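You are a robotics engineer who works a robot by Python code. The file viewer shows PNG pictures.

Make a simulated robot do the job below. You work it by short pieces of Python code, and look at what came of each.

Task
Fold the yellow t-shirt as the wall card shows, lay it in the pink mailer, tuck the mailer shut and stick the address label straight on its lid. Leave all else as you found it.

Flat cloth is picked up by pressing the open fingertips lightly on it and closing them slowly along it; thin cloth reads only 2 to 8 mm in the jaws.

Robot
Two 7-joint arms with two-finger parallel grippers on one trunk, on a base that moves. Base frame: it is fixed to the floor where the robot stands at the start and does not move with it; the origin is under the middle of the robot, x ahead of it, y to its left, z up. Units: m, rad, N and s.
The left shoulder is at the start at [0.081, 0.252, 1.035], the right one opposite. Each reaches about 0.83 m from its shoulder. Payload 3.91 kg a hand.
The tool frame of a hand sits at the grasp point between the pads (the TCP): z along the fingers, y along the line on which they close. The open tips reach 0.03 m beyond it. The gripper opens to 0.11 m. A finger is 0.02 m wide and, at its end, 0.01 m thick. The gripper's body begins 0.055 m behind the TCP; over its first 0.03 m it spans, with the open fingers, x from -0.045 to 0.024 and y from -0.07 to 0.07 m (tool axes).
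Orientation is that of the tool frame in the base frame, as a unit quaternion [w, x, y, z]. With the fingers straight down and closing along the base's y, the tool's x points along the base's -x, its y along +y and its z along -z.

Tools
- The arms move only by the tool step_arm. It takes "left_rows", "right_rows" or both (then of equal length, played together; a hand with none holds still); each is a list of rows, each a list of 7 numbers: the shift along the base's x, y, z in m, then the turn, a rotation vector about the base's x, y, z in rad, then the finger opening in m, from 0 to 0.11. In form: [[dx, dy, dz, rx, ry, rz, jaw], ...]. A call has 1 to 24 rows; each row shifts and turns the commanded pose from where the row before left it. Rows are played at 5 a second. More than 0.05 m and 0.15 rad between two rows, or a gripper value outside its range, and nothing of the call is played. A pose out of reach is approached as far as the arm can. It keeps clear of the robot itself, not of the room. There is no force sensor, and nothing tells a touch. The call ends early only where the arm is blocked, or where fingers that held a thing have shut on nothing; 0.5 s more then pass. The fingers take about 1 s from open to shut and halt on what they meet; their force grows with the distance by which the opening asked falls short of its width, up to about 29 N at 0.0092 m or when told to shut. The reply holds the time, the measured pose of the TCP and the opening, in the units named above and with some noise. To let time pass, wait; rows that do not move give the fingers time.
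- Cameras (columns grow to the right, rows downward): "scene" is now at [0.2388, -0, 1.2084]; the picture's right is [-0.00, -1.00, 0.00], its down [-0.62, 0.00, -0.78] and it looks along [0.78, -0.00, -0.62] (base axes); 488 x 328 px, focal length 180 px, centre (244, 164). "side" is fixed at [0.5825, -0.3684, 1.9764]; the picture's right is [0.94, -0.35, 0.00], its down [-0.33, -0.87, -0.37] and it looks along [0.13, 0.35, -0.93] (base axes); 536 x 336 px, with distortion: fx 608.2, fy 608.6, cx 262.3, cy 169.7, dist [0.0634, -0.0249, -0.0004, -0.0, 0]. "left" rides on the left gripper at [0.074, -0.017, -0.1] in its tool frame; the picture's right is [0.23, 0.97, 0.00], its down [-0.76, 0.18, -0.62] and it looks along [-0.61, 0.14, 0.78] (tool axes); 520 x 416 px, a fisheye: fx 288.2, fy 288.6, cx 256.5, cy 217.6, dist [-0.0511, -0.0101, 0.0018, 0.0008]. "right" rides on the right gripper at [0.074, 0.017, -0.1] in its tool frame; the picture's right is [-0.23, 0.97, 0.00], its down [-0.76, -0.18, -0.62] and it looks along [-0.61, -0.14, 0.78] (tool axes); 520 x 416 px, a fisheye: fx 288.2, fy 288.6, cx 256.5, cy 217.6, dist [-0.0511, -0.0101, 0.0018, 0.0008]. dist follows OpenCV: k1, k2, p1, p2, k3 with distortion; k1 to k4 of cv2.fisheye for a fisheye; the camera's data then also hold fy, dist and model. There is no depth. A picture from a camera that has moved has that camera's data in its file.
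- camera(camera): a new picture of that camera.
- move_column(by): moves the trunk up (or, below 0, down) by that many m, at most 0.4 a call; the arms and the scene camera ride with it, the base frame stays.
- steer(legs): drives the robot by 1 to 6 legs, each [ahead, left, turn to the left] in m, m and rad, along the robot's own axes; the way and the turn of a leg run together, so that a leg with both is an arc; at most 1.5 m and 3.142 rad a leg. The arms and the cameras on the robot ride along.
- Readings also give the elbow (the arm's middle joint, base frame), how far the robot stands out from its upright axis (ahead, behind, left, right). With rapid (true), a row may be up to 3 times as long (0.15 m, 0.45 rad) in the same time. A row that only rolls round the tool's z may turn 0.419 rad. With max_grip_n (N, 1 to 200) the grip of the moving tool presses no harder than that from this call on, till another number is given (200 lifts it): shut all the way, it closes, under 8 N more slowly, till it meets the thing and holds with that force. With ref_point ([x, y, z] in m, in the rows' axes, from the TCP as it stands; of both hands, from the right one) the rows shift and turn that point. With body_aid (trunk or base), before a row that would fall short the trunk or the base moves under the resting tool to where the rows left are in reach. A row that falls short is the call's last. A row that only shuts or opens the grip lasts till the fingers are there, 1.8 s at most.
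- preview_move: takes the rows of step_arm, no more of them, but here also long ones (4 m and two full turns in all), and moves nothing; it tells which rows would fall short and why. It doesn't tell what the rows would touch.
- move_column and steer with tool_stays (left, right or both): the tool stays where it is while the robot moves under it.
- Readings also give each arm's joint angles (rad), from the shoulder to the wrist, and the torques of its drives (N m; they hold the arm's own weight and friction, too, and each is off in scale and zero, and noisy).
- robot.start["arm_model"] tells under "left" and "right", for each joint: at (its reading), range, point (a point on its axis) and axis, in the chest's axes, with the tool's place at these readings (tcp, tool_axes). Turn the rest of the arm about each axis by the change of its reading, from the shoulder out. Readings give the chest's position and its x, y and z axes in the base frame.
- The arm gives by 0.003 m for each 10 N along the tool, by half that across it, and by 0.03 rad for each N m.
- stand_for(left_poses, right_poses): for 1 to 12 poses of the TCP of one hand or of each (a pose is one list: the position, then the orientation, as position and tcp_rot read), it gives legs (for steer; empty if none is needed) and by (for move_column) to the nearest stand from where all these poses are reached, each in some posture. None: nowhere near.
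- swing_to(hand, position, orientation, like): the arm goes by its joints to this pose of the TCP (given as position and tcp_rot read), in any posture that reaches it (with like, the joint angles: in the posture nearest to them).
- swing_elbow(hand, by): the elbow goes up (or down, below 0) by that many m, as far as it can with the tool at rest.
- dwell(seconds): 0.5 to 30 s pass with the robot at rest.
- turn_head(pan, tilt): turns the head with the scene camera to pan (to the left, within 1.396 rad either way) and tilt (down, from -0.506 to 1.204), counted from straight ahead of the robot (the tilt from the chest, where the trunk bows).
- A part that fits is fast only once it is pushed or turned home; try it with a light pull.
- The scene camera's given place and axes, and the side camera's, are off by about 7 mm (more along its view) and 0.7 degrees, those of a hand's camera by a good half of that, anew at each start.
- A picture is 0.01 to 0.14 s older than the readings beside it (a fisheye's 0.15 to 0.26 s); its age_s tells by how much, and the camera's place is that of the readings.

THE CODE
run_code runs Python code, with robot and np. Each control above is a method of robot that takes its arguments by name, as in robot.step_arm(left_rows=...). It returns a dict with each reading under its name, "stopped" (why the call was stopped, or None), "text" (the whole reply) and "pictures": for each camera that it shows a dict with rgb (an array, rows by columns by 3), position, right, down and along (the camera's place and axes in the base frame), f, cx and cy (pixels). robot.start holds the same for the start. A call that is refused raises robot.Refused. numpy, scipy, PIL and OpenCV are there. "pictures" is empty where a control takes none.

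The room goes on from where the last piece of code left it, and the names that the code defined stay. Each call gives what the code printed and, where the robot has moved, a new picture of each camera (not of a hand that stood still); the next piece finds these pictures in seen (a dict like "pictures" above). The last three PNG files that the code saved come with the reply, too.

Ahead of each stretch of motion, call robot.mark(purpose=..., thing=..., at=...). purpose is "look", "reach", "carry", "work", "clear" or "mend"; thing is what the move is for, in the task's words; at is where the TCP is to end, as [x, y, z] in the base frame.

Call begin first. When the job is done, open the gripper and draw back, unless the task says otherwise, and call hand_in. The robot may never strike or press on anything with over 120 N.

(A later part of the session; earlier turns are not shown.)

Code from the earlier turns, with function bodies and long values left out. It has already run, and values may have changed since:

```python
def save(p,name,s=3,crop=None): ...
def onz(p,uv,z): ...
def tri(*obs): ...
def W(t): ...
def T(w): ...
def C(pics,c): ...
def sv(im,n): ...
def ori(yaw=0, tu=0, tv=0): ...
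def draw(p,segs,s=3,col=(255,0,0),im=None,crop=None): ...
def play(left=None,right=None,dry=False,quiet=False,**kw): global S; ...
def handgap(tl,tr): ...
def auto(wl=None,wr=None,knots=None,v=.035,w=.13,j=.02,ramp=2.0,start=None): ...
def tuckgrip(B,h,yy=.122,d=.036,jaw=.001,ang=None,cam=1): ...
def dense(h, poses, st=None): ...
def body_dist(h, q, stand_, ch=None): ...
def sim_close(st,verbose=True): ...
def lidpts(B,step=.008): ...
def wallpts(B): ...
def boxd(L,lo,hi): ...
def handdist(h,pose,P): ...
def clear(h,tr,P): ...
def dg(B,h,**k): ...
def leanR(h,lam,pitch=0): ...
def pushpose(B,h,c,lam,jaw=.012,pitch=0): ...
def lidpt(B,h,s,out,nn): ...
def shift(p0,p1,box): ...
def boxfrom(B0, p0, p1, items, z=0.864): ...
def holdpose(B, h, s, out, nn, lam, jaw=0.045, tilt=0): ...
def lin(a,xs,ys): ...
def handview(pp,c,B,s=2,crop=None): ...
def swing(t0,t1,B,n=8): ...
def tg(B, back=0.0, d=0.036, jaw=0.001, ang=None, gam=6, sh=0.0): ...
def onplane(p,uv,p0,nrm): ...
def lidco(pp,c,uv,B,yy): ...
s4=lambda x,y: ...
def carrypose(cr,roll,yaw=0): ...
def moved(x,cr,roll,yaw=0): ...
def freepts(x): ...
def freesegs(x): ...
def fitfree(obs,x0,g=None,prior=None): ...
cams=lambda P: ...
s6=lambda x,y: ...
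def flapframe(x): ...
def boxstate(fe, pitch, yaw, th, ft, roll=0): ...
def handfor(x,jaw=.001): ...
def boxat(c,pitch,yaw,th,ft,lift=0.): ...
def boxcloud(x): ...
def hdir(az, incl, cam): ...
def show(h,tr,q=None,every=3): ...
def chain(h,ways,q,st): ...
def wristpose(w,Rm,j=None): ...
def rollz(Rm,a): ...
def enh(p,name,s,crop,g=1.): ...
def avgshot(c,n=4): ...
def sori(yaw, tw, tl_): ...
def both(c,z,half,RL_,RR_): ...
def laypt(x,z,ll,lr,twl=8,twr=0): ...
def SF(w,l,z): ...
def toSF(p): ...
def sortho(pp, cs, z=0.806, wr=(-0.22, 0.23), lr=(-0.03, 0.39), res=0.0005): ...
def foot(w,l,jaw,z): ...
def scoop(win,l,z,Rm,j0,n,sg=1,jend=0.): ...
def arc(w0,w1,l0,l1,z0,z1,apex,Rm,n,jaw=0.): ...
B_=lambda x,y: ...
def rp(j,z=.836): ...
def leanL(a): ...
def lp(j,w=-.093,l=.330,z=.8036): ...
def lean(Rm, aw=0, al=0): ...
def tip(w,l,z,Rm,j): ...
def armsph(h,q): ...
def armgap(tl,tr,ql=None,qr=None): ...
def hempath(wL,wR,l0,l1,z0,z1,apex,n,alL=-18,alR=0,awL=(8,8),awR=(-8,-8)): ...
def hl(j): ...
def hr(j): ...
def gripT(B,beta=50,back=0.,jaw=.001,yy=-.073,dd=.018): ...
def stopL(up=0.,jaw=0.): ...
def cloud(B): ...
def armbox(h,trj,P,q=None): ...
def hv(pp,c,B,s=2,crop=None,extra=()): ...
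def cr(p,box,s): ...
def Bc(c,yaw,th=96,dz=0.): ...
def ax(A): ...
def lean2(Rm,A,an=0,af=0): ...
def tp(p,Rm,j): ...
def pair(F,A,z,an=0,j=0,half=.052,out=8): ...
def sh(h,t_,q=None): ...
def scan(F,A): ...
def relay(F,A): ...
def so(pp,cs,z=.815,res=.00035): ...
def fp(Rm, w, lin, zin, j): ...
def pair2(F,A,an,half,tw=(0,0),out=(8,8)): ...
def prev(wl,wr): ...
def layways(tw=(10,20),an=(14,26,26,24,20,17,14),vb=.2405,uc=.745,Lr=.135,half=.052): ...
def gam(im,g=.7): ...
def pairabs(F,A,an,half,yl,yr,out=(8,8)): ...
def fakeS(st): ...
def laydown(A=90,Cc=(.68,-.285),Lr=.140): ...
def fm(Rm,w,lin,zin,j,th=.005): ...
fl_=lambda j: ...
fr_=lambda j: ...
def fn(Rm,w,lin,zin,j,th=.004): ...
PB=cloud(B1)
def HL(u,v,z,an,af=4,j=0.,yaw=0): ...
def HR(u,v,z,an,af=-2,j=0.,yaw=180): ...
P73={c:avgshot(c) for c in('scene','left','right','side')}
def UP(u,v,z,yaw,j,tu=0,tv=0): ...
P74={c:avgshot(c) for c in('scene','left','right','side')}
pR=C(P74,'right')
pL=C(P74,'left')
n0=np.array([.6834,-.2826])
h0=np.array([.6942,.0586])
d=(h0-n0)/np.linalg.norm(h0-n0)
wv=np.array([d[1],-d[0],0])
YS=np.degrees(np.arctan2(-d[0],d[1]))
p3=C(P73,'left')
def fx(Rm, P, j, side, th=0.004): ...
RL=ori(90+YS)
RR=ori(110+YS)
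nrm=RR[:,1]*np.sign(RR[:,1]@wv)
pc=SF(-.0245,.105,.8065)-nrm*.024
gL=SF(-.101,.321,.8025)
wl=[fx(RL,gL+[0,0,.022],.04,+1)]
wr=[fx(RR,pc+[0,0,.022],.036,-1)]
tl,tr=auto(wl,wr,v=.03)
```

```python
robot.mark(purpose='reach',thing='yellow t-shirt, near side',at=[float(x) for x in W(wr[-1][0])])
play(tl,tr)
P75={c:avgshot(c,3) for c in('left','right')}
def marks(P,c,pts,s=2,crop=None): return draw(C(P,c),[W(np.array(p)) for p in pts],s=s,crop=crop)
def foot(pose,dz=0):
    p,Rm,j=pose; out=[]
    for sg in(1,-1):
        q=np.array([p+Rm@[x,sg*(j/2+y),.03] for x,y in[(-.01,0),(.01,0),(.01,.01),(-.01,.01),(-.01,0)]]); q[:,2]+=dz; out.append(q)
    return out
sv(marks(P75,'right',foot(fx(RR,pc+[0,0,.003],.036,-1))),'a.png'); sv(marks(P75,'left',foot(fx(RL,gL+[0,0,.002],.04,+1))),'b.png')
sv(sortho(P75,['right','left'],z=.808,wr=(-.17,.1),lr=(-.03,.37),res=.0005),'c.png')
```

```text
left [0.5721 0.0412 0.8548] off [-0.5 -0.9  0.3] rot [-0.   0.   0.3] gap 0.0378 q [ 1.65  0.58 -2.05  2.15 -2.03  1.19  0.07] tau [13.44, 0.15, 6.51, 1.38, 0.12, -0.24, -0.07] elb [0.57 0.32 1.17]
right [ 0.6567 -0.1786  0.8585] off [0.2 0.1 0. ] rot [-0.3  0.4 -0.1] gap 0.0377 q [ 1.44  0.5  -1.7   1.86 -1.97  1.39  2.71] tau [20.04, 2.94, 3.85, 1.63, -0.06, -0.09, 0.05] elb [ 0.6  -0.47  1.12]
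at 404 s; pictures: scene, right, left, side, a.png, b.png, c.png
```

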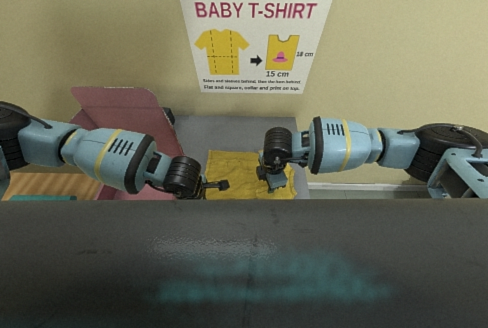

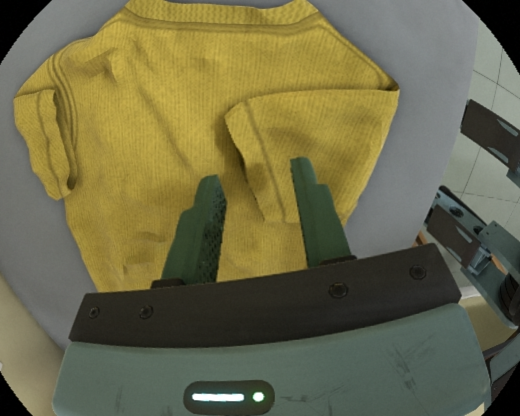

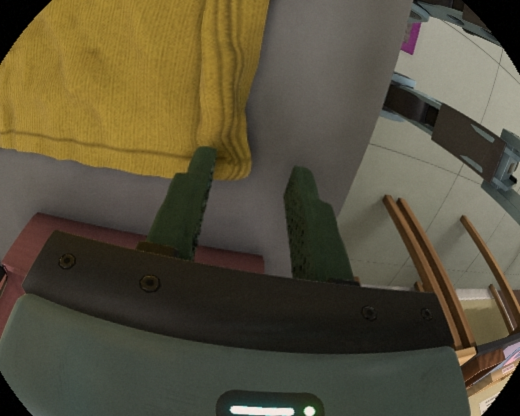

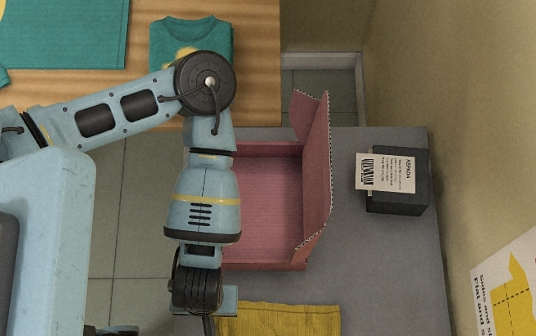

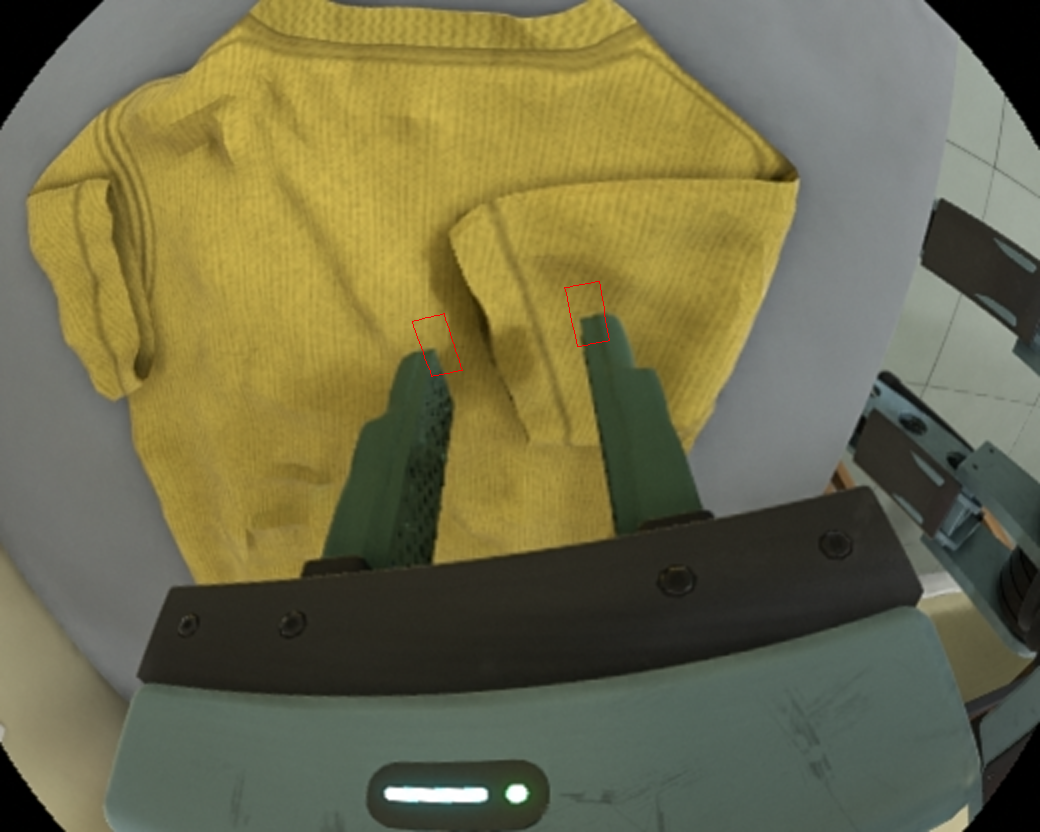

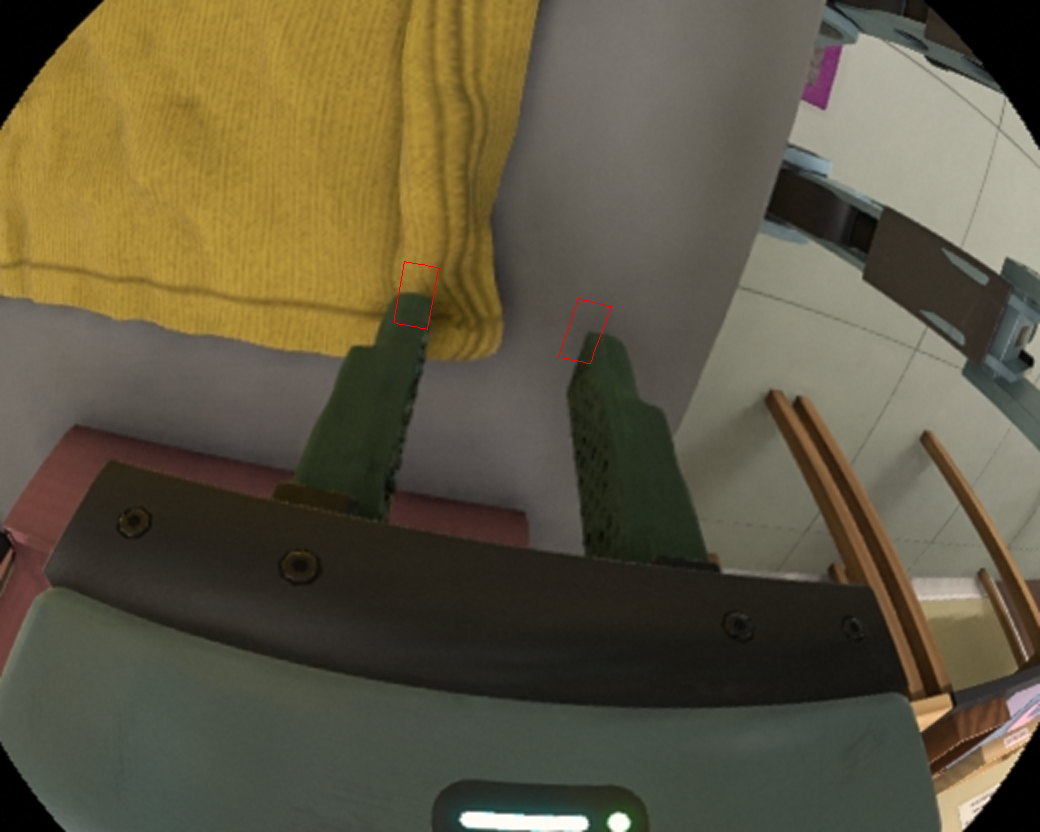

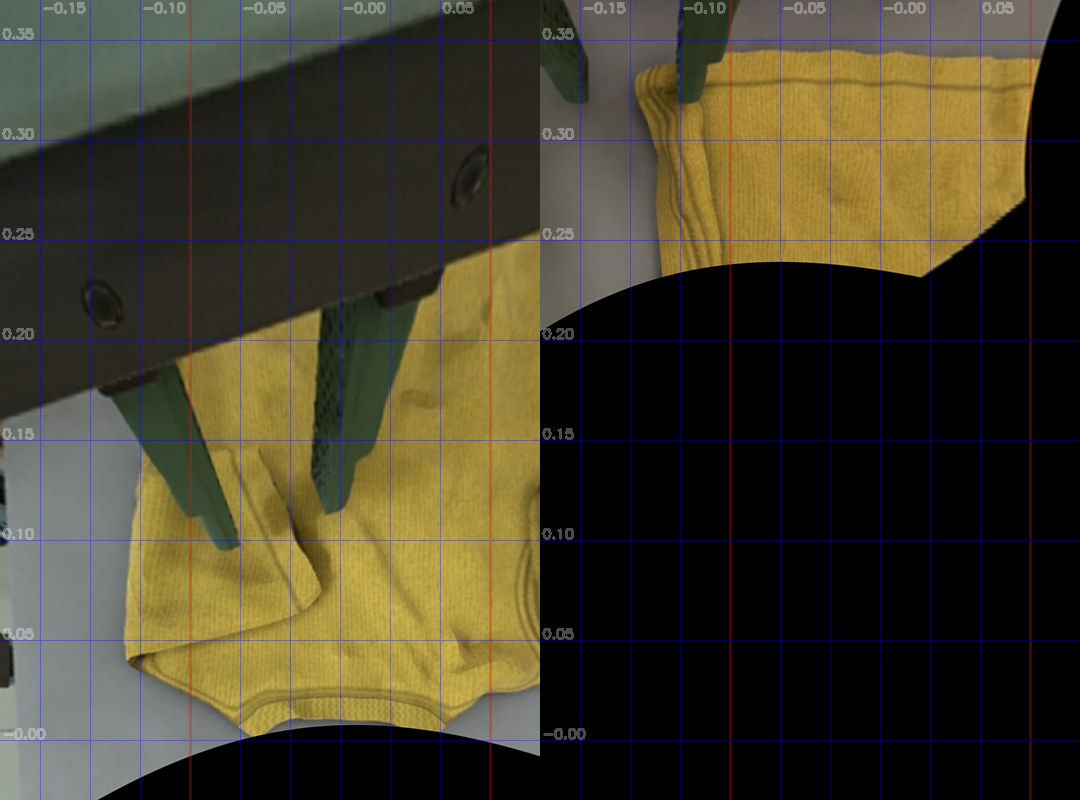

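```python
tl,tr=auto([fx(RL,gL,.04,+1)],[fx(RR,pc,.036,-1)],v=.012)
for a in np.linspace(1,0,8)[1:]:
    tl.append(fx(RL,gL,.04*a,+1)); tr.append(fx(RR,pc,.036*a,-1))
for k in range(2): tl.append(tl[-1]); tr.append(tr[-1])
play(tl,tr)
P76={c:avgshot(c,2) for c in('left','right')}
save(P76['right'],'a.png',2); save(P76['left'],'b.png',2)
```

```text
left [0.5893 0.0402 0.8335] off [-1.3 -1.3  1. ] rot [-0.1 -0.1 -0.1] gap 0.0024 q [ 1.63  0.55 -2.07  2.06 -2.03  1.14  0.02] tau [13.07, -0.34, 5.42, 0.21, 0.05, -0.24, -0.06] elb [0.57 0.32 1.16]
right [ 0.6418 -0.1835  0.8372] off [0.4 0.2 0.7] rot [-0.2  0.4 -0.1] gap 0.0064 q [ 1.41  0.51 -1.74  1.88 -2.02  1.35  2.74] tau [19.96, 2.82, 3.61, 2.14, -0.07, -0.06, 0.06] elb [ 0.59 -0.48  1.11]
at 412 s; pictures: scene, right, left, side, a.png, b.png
```

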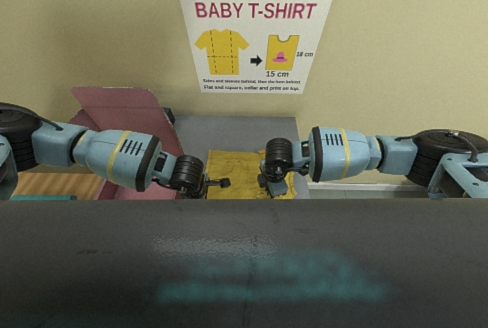

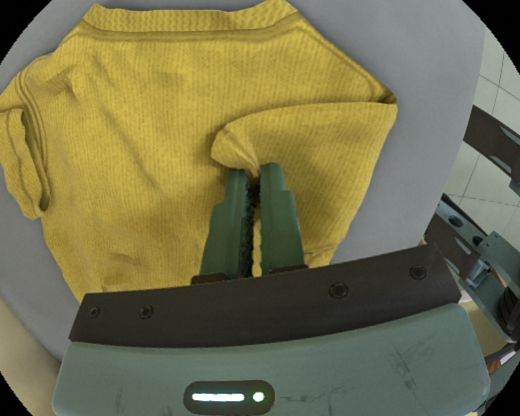

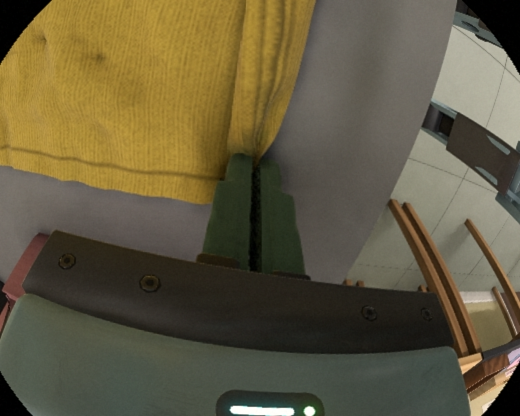

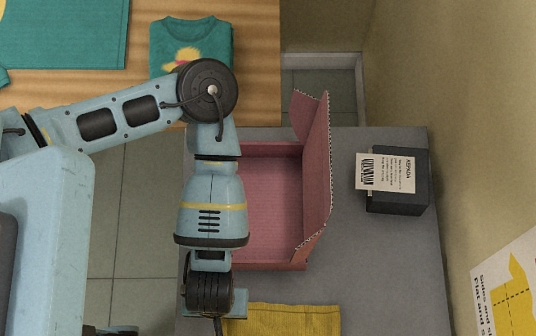

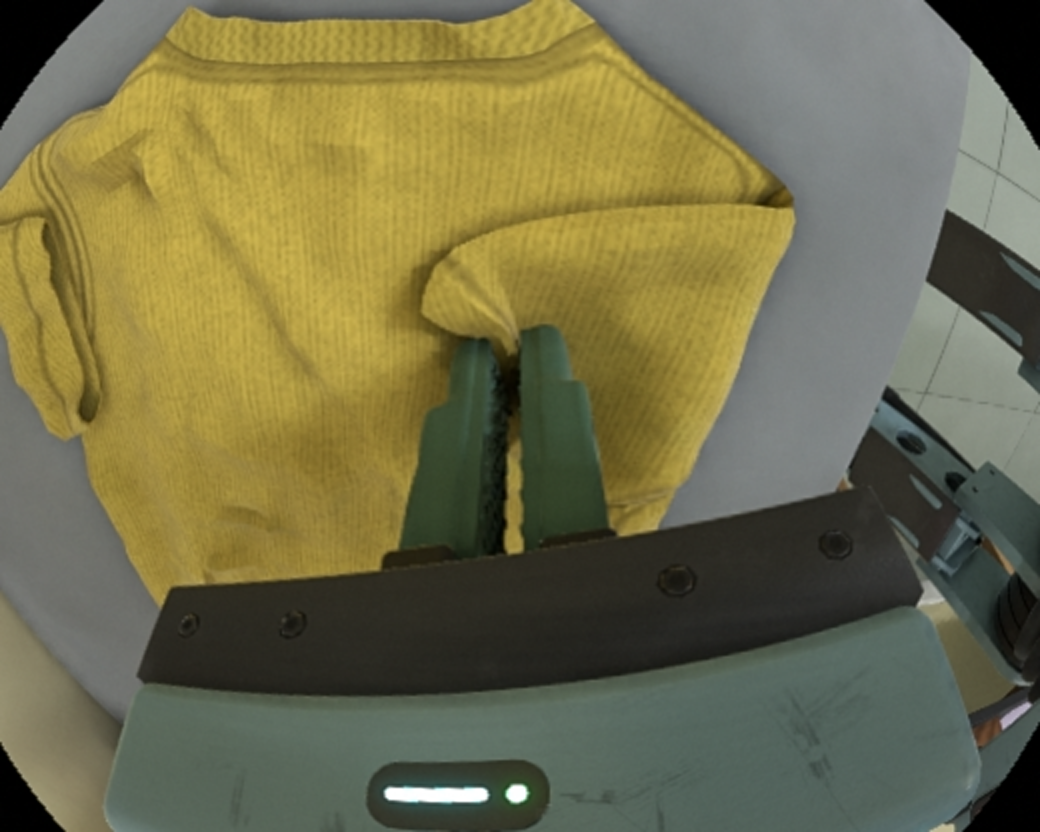

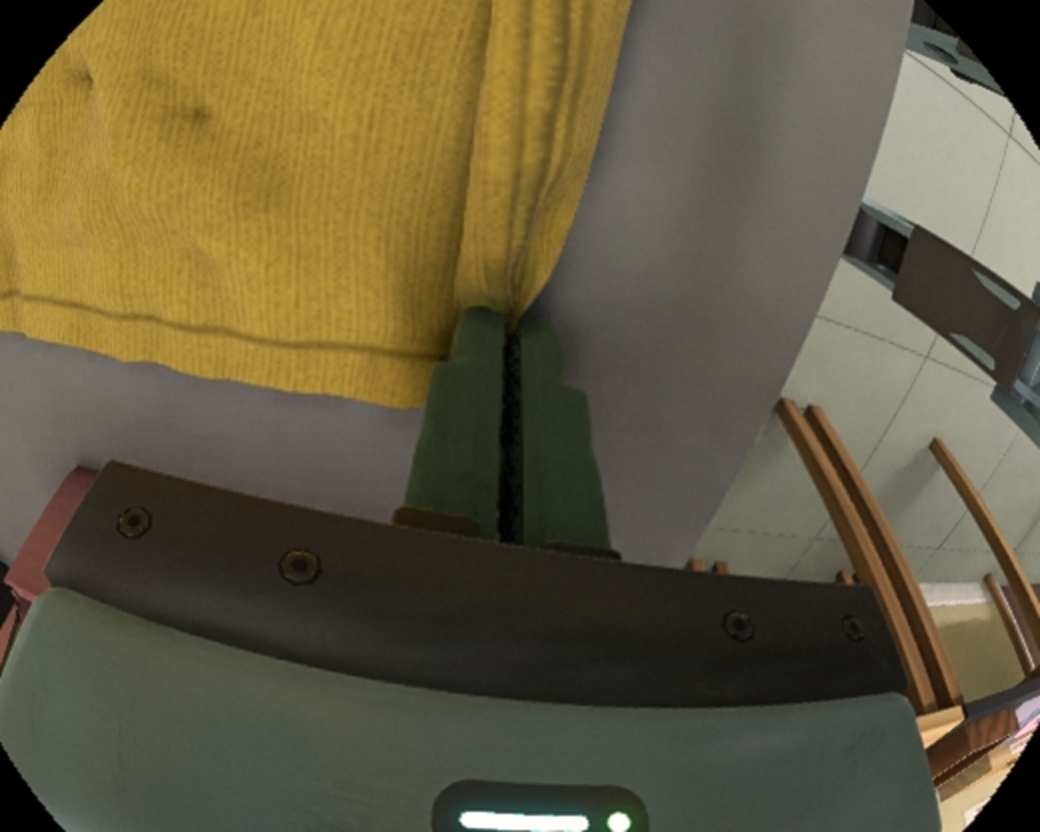

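```python
RR2=ori(114+YS)
wl=[fx(RL,SF(-.098,.321,.820),0,+1),fx(RL,SF(-.084,.321,.830),0,+1),fx(RL,SF(-.066,.321,.822),0,+1)]
wr=[fx(RR,SF(-.043,.097,.820),0,-1),fx(ori(112+YS),SF(-.026,.097,.830),0,-1),fx(RR2,SF(-.006,.097,.821),0,-1)]
tl,tr=auto(wl,wr,v=.011)
print(len(tl))
robot.mark(purpose='work',thing='yellow t-shirt, near side fold',at=[float(x) for x in W(wr[-1][0])])
play(tl,tr)
P77={c:avgshot(c,2) for c in('left','right','side')}
save(P77['right'],'a.png',2); save(P77['left'],'b.png',2)
sv(sortho(P77,['right','left'],z=.808,wr=(-.15,.17),lr=(-.03,.37),res=.0005),'c.png')
```

```text
8
left [0.6253 0.0397 0.8518] off [-0.3 -0.7 -0.2] rot [-0.2 -0.  -0.1] gap 0.0024 q [ 1.67  0.55 -2.02  1.98 -1.92  1.15 -0.1 ] tau [14.56, -0.12, 6.51, 0.47, 0.07, -0.31, -0.04] elb [0.58 0.31 1.18]
right [ 0.6827 -0.1845  0.852 ] off [0.4 0.2 1. ] rot [-0.3  0.4 -0.5] gap 0.0063 q [ 1.45  0.49 -1.7   1.77 -1.95  1.36  2.56] tau [20.95, 2.85, 4.04, 1.86, -0.21, -0.11, 0.12] elb [ 0.6  -0.47  1.12]
at 414 s; pictures: scene, right, left, side, a.png, b.png, c.png
```

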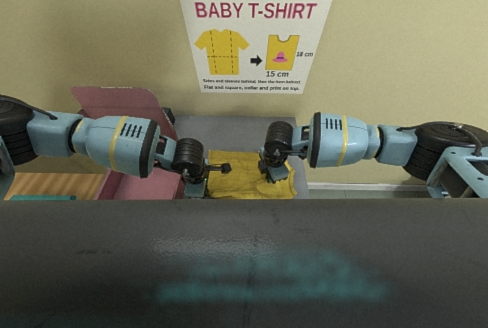

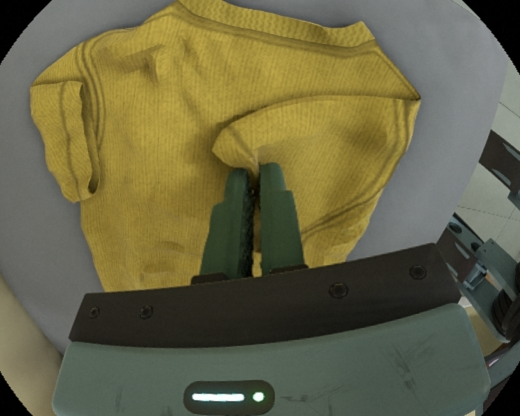

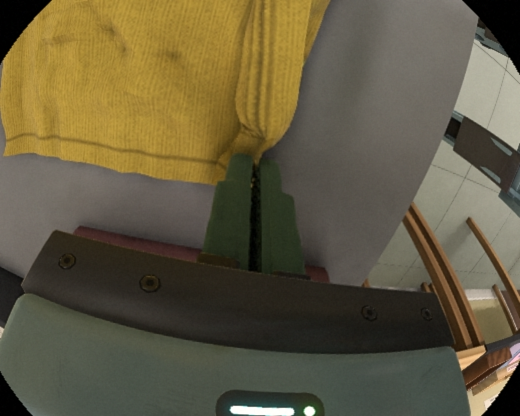

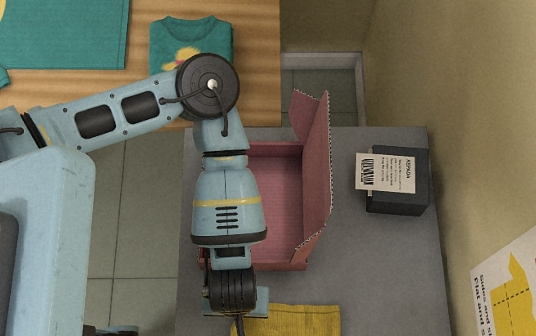

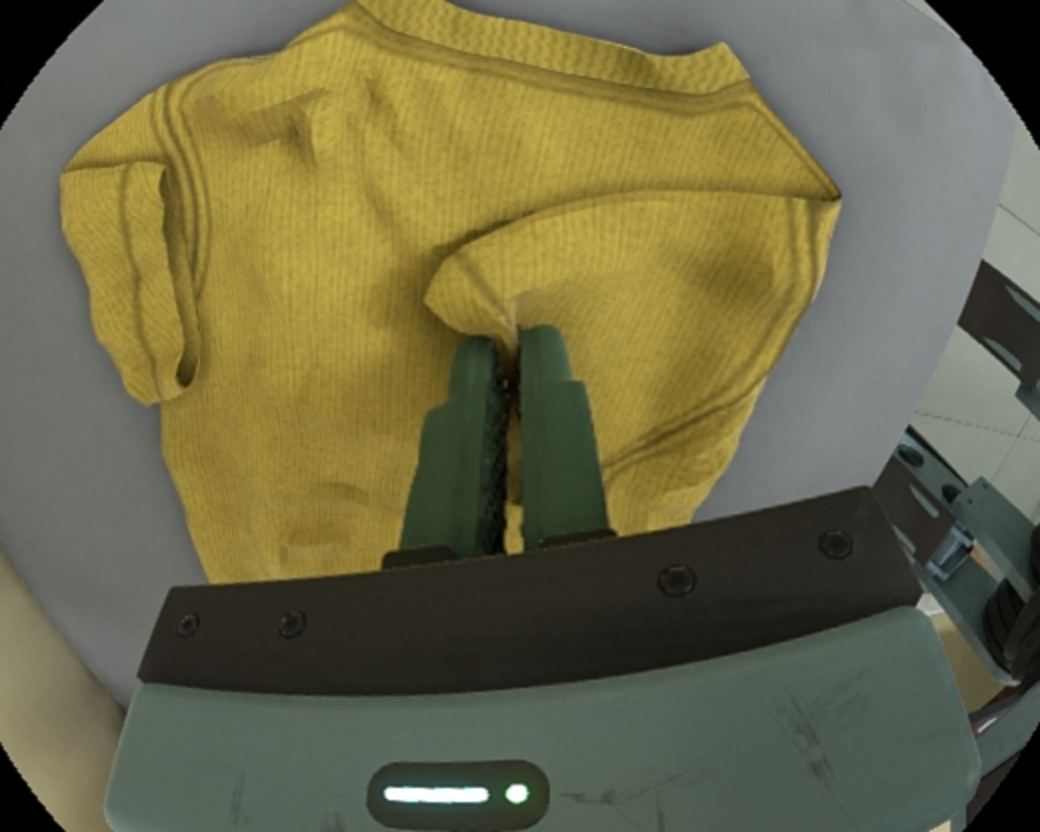

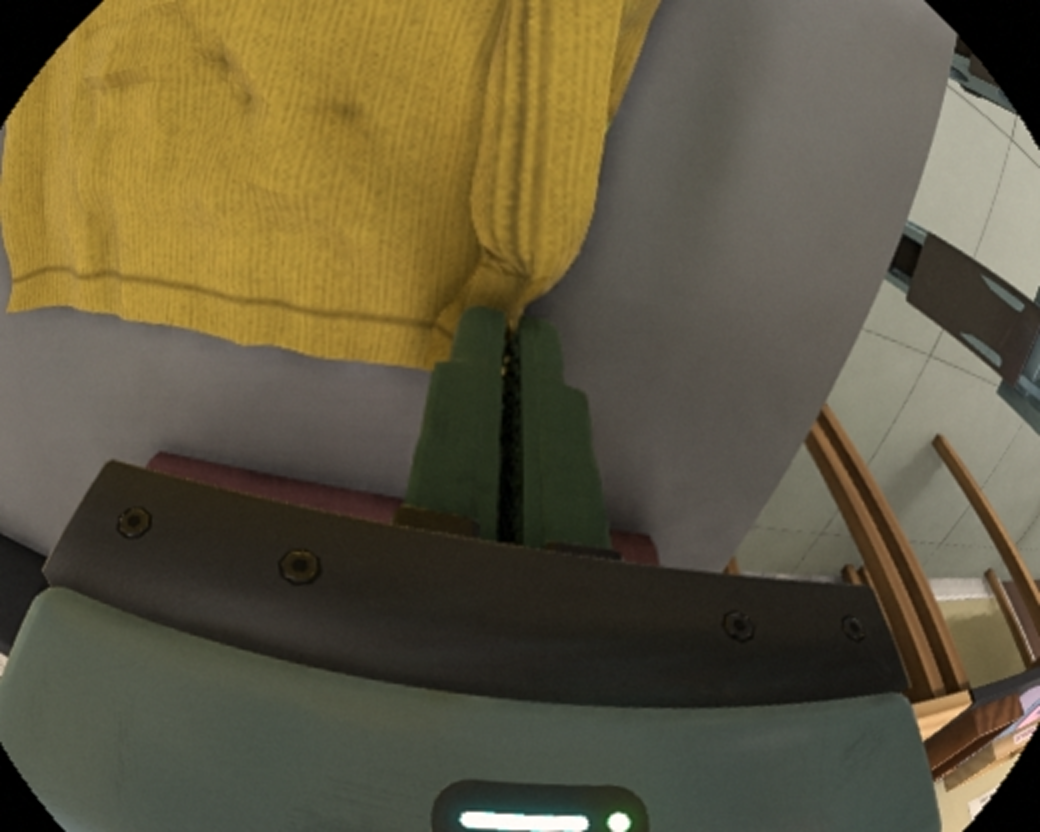

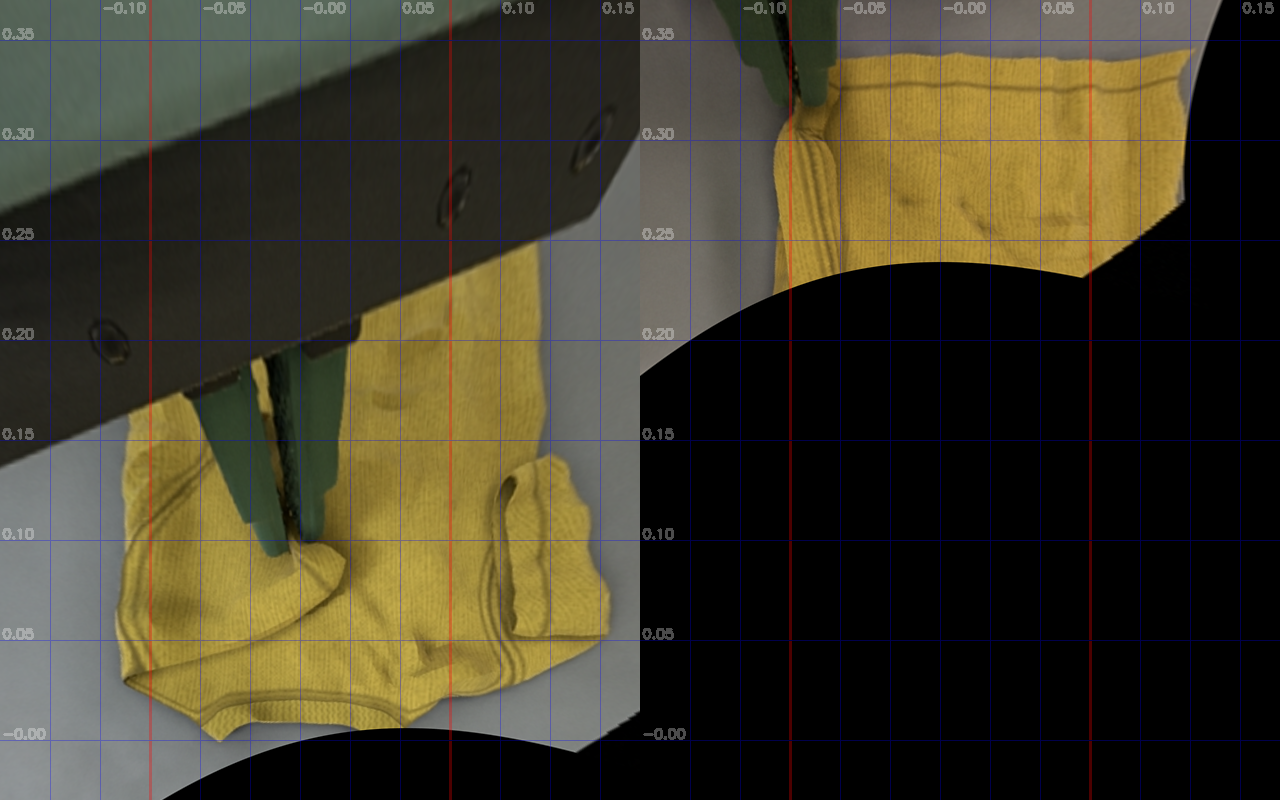

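```python
wl=[fx(RL,SF(-.056,.322,.824),0,+1),fx(RL,SF(-.044,.323,.819),0,+1)]
wr=[fx(RR2,SF(.008,.098,.823),0,-1),fx(RR2,SF(.022,.100,.818),0,-1)]
tl,tr=auto(wl,wr,v=.010)
play(tl,tr)
P78={c:avgshot(c,2) for c in('left','right','side')}
save(P78['right'],'a.png',2); save(P78['left'],'b.png',2)
sv(sortho(P78,['right','left'],z=.808,wr=(-.15,.17),lr=(-.03,.37),res=.0005),'c.png')
```

```text
left [0.6467 0.0404 0.8489] off [-0.9 -1.3 -0.1] rot [-0.2 -0.  -0.1] gap 0.0024 q [ 1.68  0.53 -2.02  1.9  -1.88  1.12 -0.16] tau [15.4, -0.63, 6.66, 0.39, 0.05, -0.24, 0.01] elb [0.58 0.31 1.18]
right [ 0.7101 -0.183   0.8484] off [-0.3 -0.4  0.4] rot [-0.3  0.4 -0.5] gap 0.0063 q [ 1.47  0.46 -1.7   1.66 -1.91  1.33  2.49] tau [22.23, 2.64, 3.87, 1.49, -0.19, -0.08, 0.11] elb [ 0.6  -0.46  1.12]
at 415 s; pictures: scene, right, left, side, a.png, b.png, c.png
```

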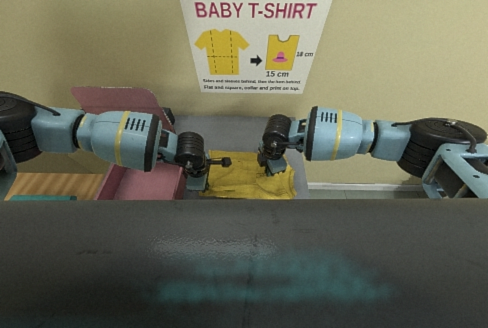

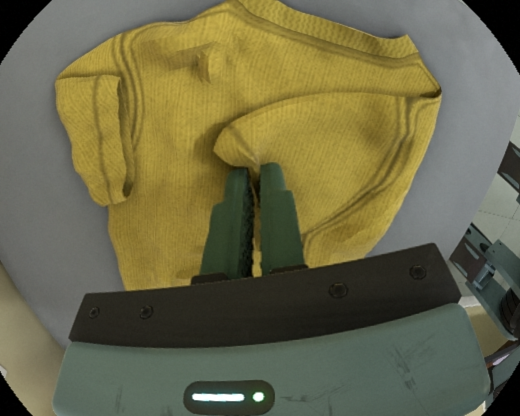

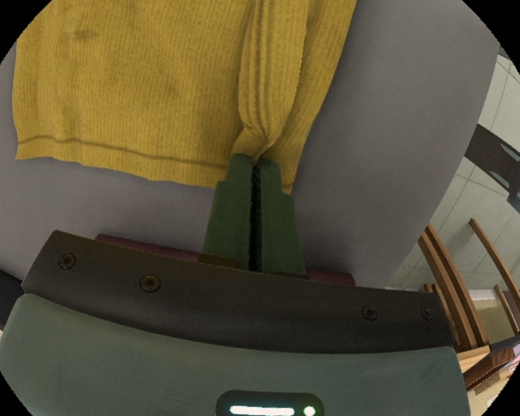

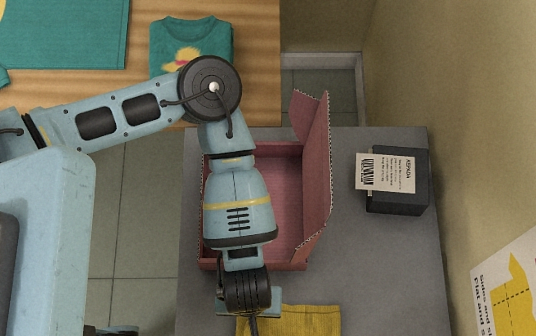

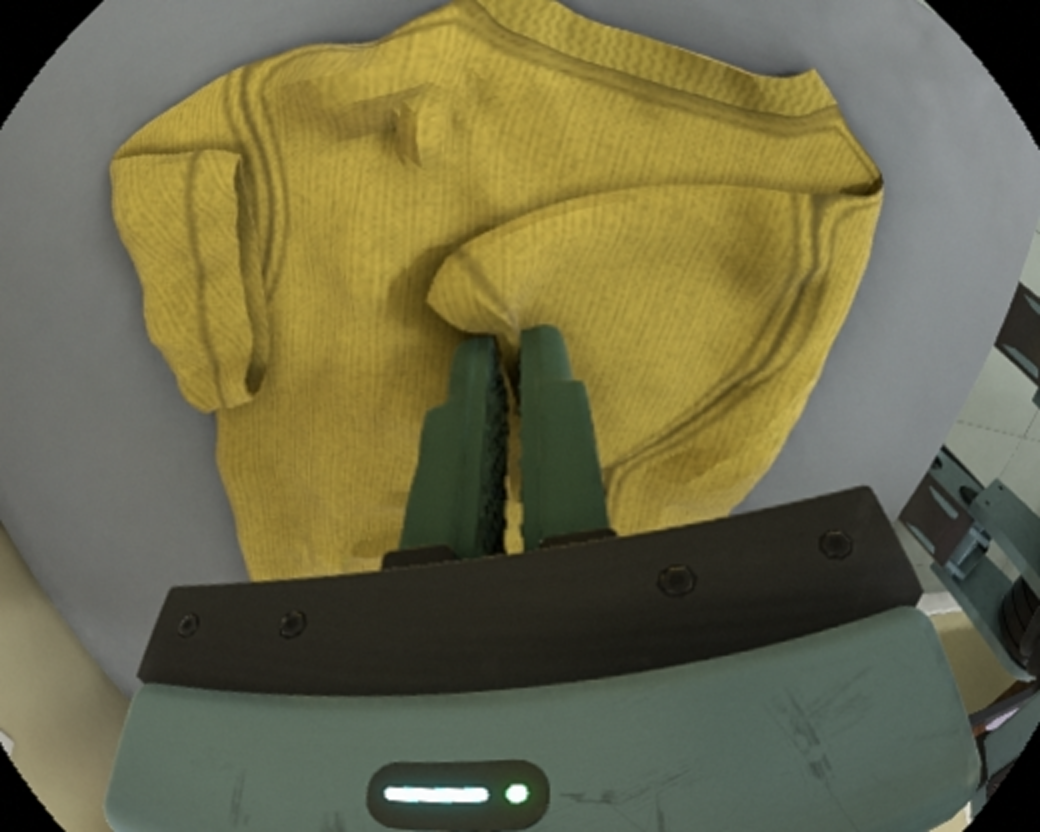

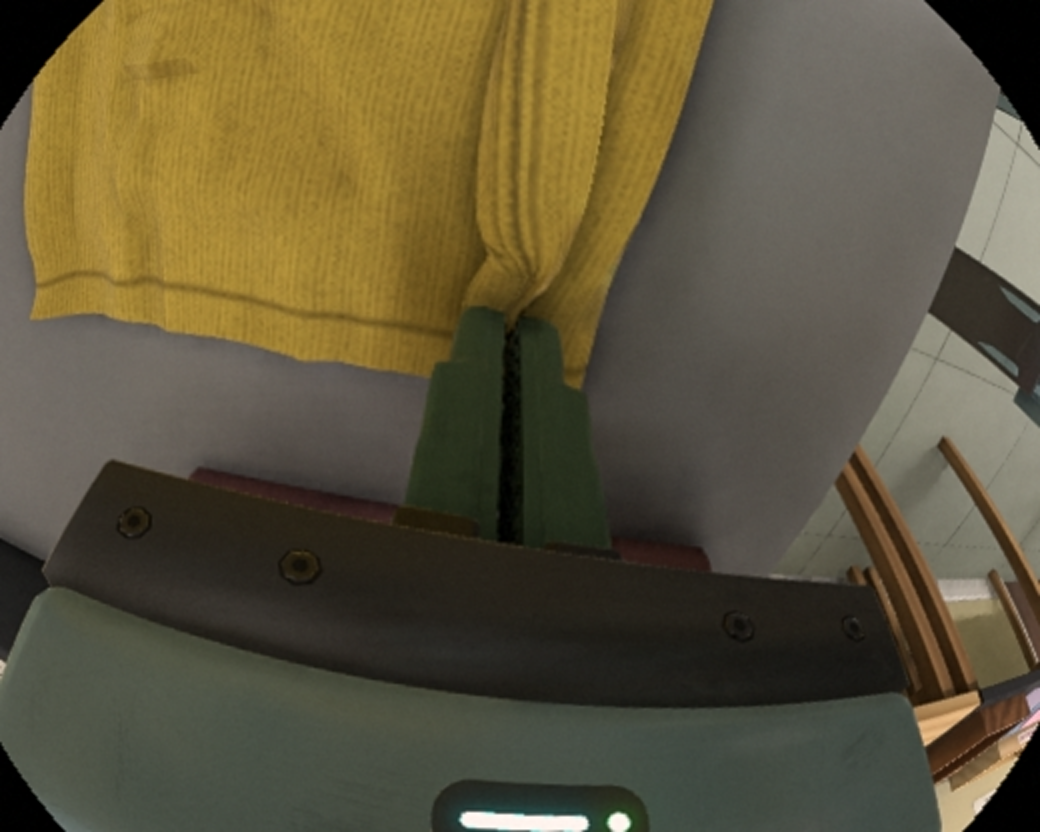

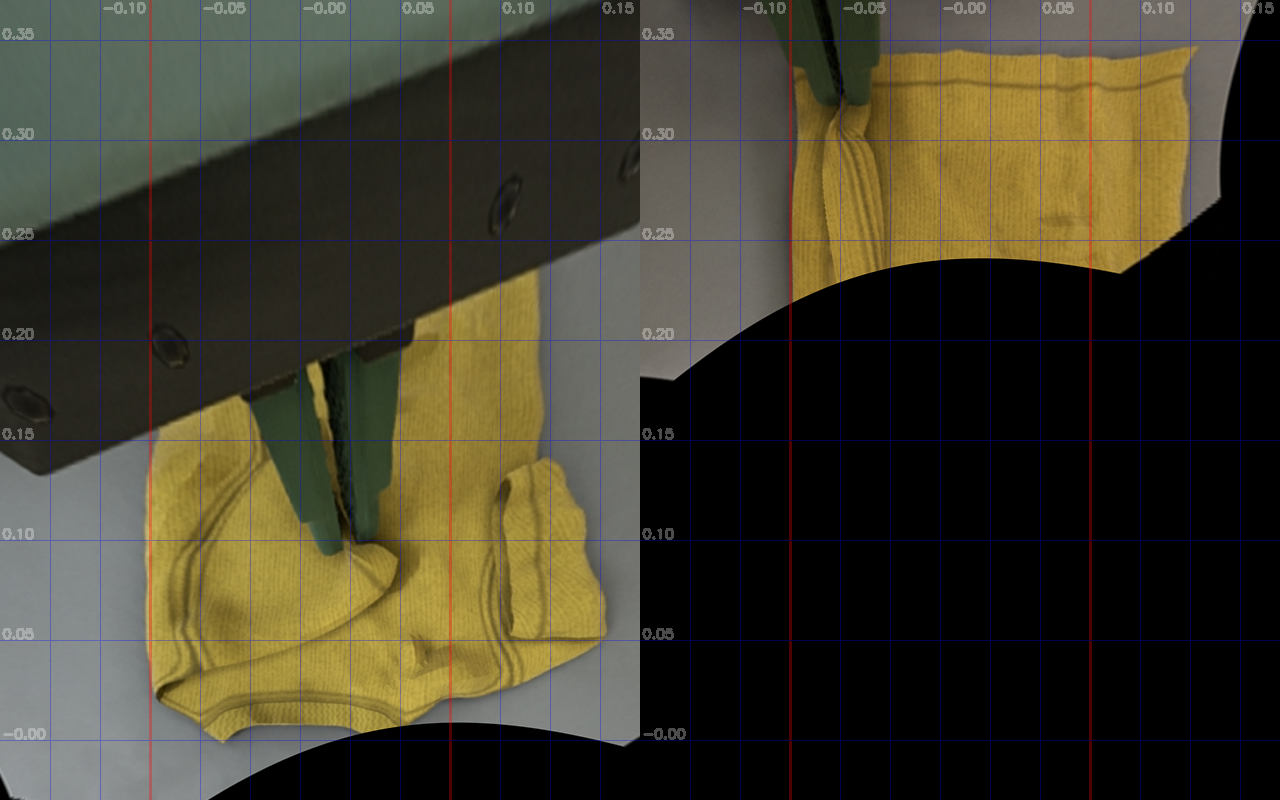

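```python
RF=ori(104+YS)
pf=SF(.127,.080,.8065)
wl=[fx(RL,SF(-.047,.323,.814),0,-1),fx(RL,SF(-.046,.323,.814),.022,-1),fx(RL,SF(-.024,.323,.815),.024,-1),fx(RL,SF(-.018,.323,.84),.026,-1),UP(.615,.03,.925,70,.034,4,0)]
wr=[fx(RR2,SF(.022,.100,.815),0,-1),fx(RR2,SF(.023,.100,.815),.022,-1),fx(RR2,SF(.052,.108,.815),.024,-1),fx(ori(110+YS),SF(.064,.106,.845),.03,-1),fx(RF,pf+[0,0,.04],.038,+1)]
tl,tr=auto(wl,wr,v=.018,j=.009)
ql=sh('left',tl); qr=sh('right',tr)
print(len(tl),handgap(tl,tr).min(),armgap(tl,tr)[0].min(),armbox('left',tl,PB).min(),np.min([handdist('left',x,PB) for x in tl],0))
assert armbox('left',tl,PB).min()>.03
robot.mark(purpose='reach',thing='yellow t-shirt, far sleeve',at=[float(x) for x in W(wr[-1][0])])
play(tl,tr)
P79={c:avgshot(c,3) for c in('left','right','side')}
sv(marks(P79,'right',foot(fx(RF,pf+[0,0,.004],.038,+1))),'a.png'); save(P79['left'],'b.png',2)
sv(sortho(P79,['right','left'],z=.808,wr=(-.12,.18),lr=(-.03,.37),res=.0005),'c.png')
```

```text
left 14 err 0.0000 mg 0.35 (row 13 j4) step 0.07 q [ 1.84  0.56 -2.    2.16 -1.87  1.22 -0.29]
   right 14 err 0.0002 mg 0.52 (row 0 j7) step 0.07 q [ 1.52  0.43 -1.63  1.38 -1.8   1.35  2.38]
14 0.073 0.08 0.052 [0.0678 0.0684 0.0462 0.1428]
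left [0.6141 0.0289 0.9248] off [-0.9 -1.1 -0.2] rot [0.  0.1 0.3] gap 0.0319 q [ 1.84  0.56 -1.99  2.17 -1.87  1.23 -0.28] tau [15.17, -0.26, 7.24, -0.1, 0.17, -0.12, -0.16] elb [0.58 0.32 1.22]
right [ 0.7947 -0.2111  0.8775] off [ 0.4 -0.5  1. ] rot [0.2 0.4 0.1] gap 0.0363 q [ 1.52  0.43 -1.61  1.38 -1.8   1.36  2.37] tau [25.96, 2.98, 3.96, 1.23, -0.09, -0.02, 0.09] elb [ 0.61 -0.45  1.14]
at 418 s; pictures: scene, right, left, side, a.png, b.png, c.png
```

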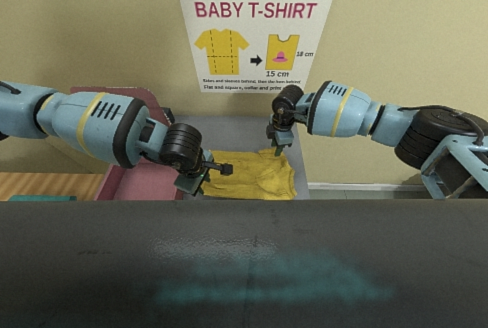

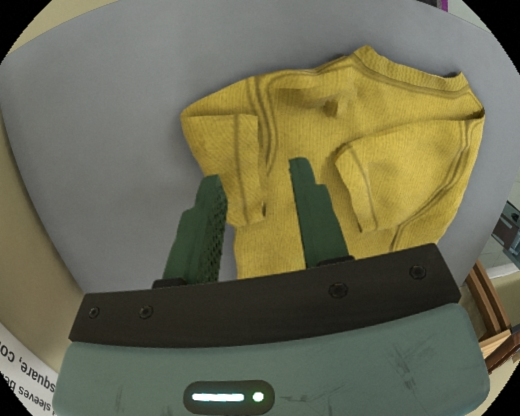

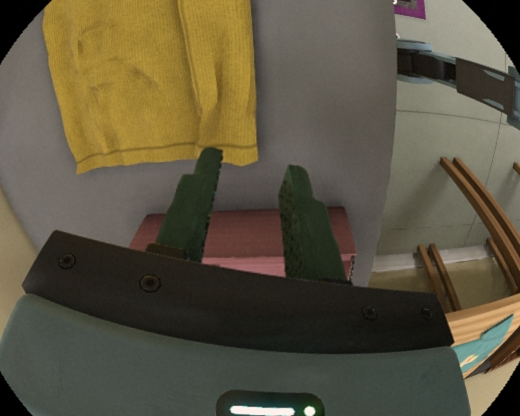

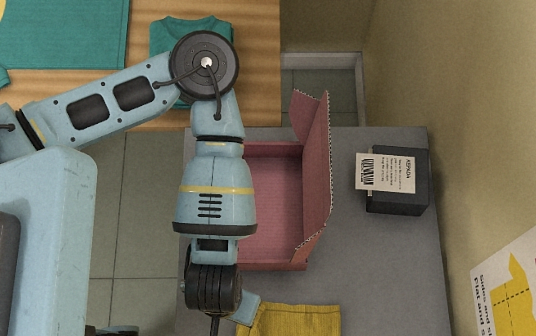

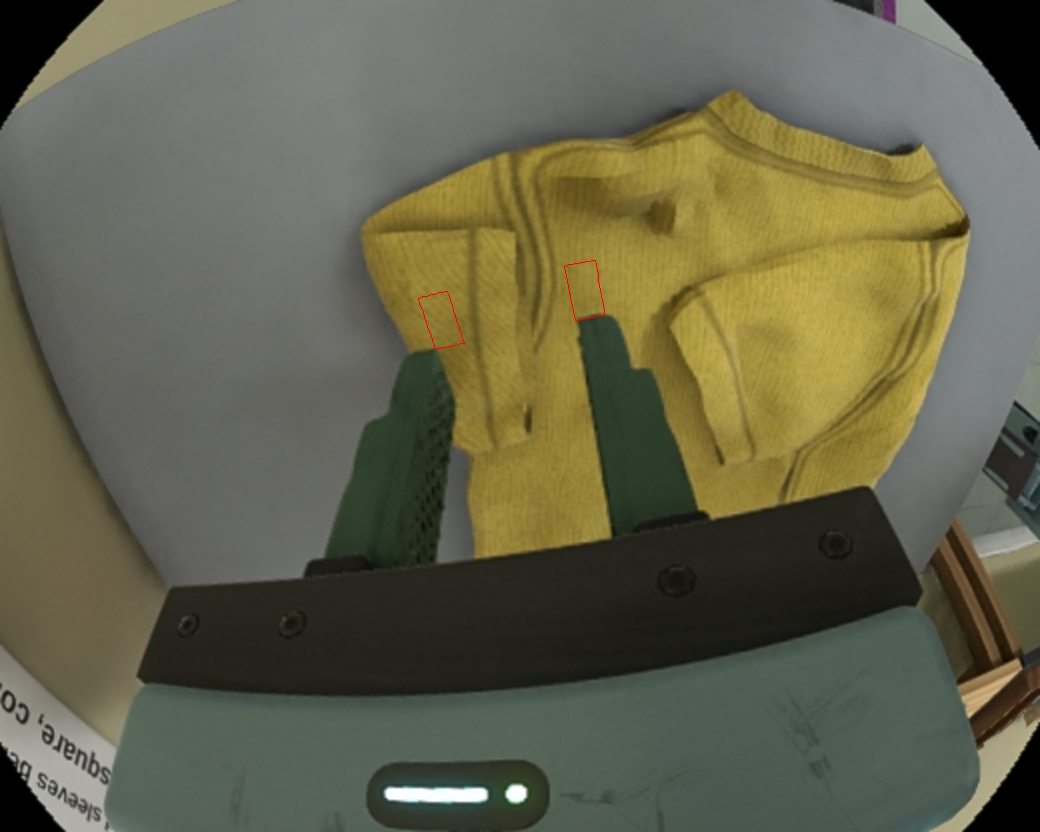

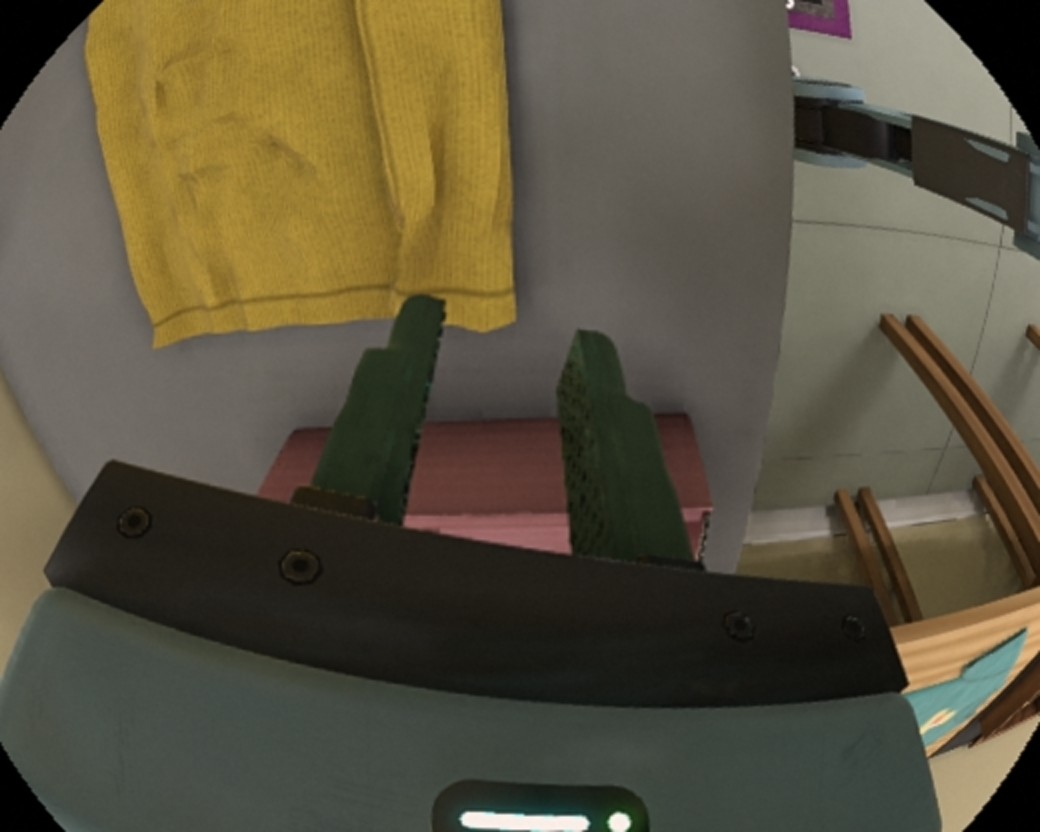

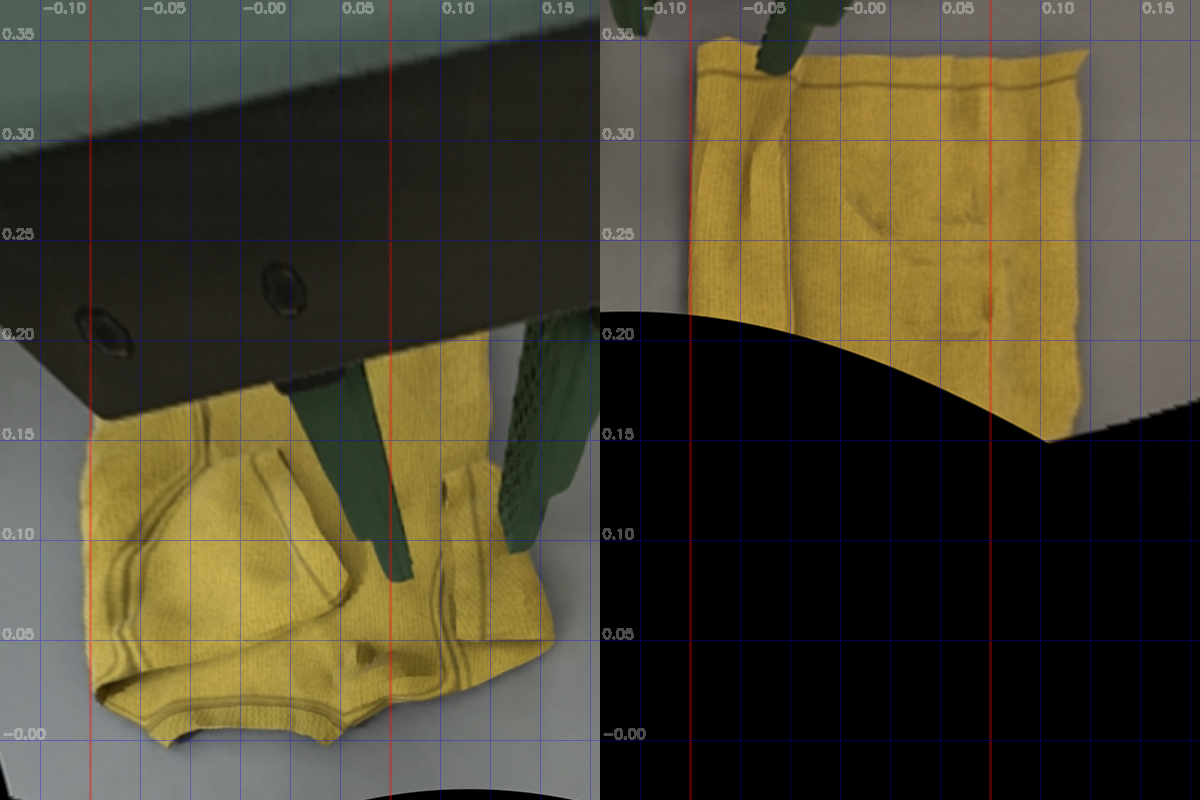

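```python
pf=SF(.128,.082,.8065)
_,tr=auto(None,[fx(RF,pf,.038,+1)],v=.016)
for a in np.linspace(1,0,8)[1:]: tr.append(fx(RF,pf,.038*a,+1))
for k in range(2): tr.append(tr[-1])
play(None,tr)
P80={c:avgshot(c,2) for c in('right',)}
save(P80['right'],'a.png',2)
```

```text
right [ 0.8124 -0.2058  0.8371] off [ 0.4 -0.7  0.6] rot [ 0.1  0.2 -0.2] gap 0.0021 q [ 1.46  0.35 -1.62  1.2  -1.83  1.3   2.29] tau [26.3, 2.48, 3.44, 1.13, -0.13, -0.09, 0.13] elb [ 0.61 -0.42  1.12]
at 422 s; pictures: scene, right, side, a.png
```

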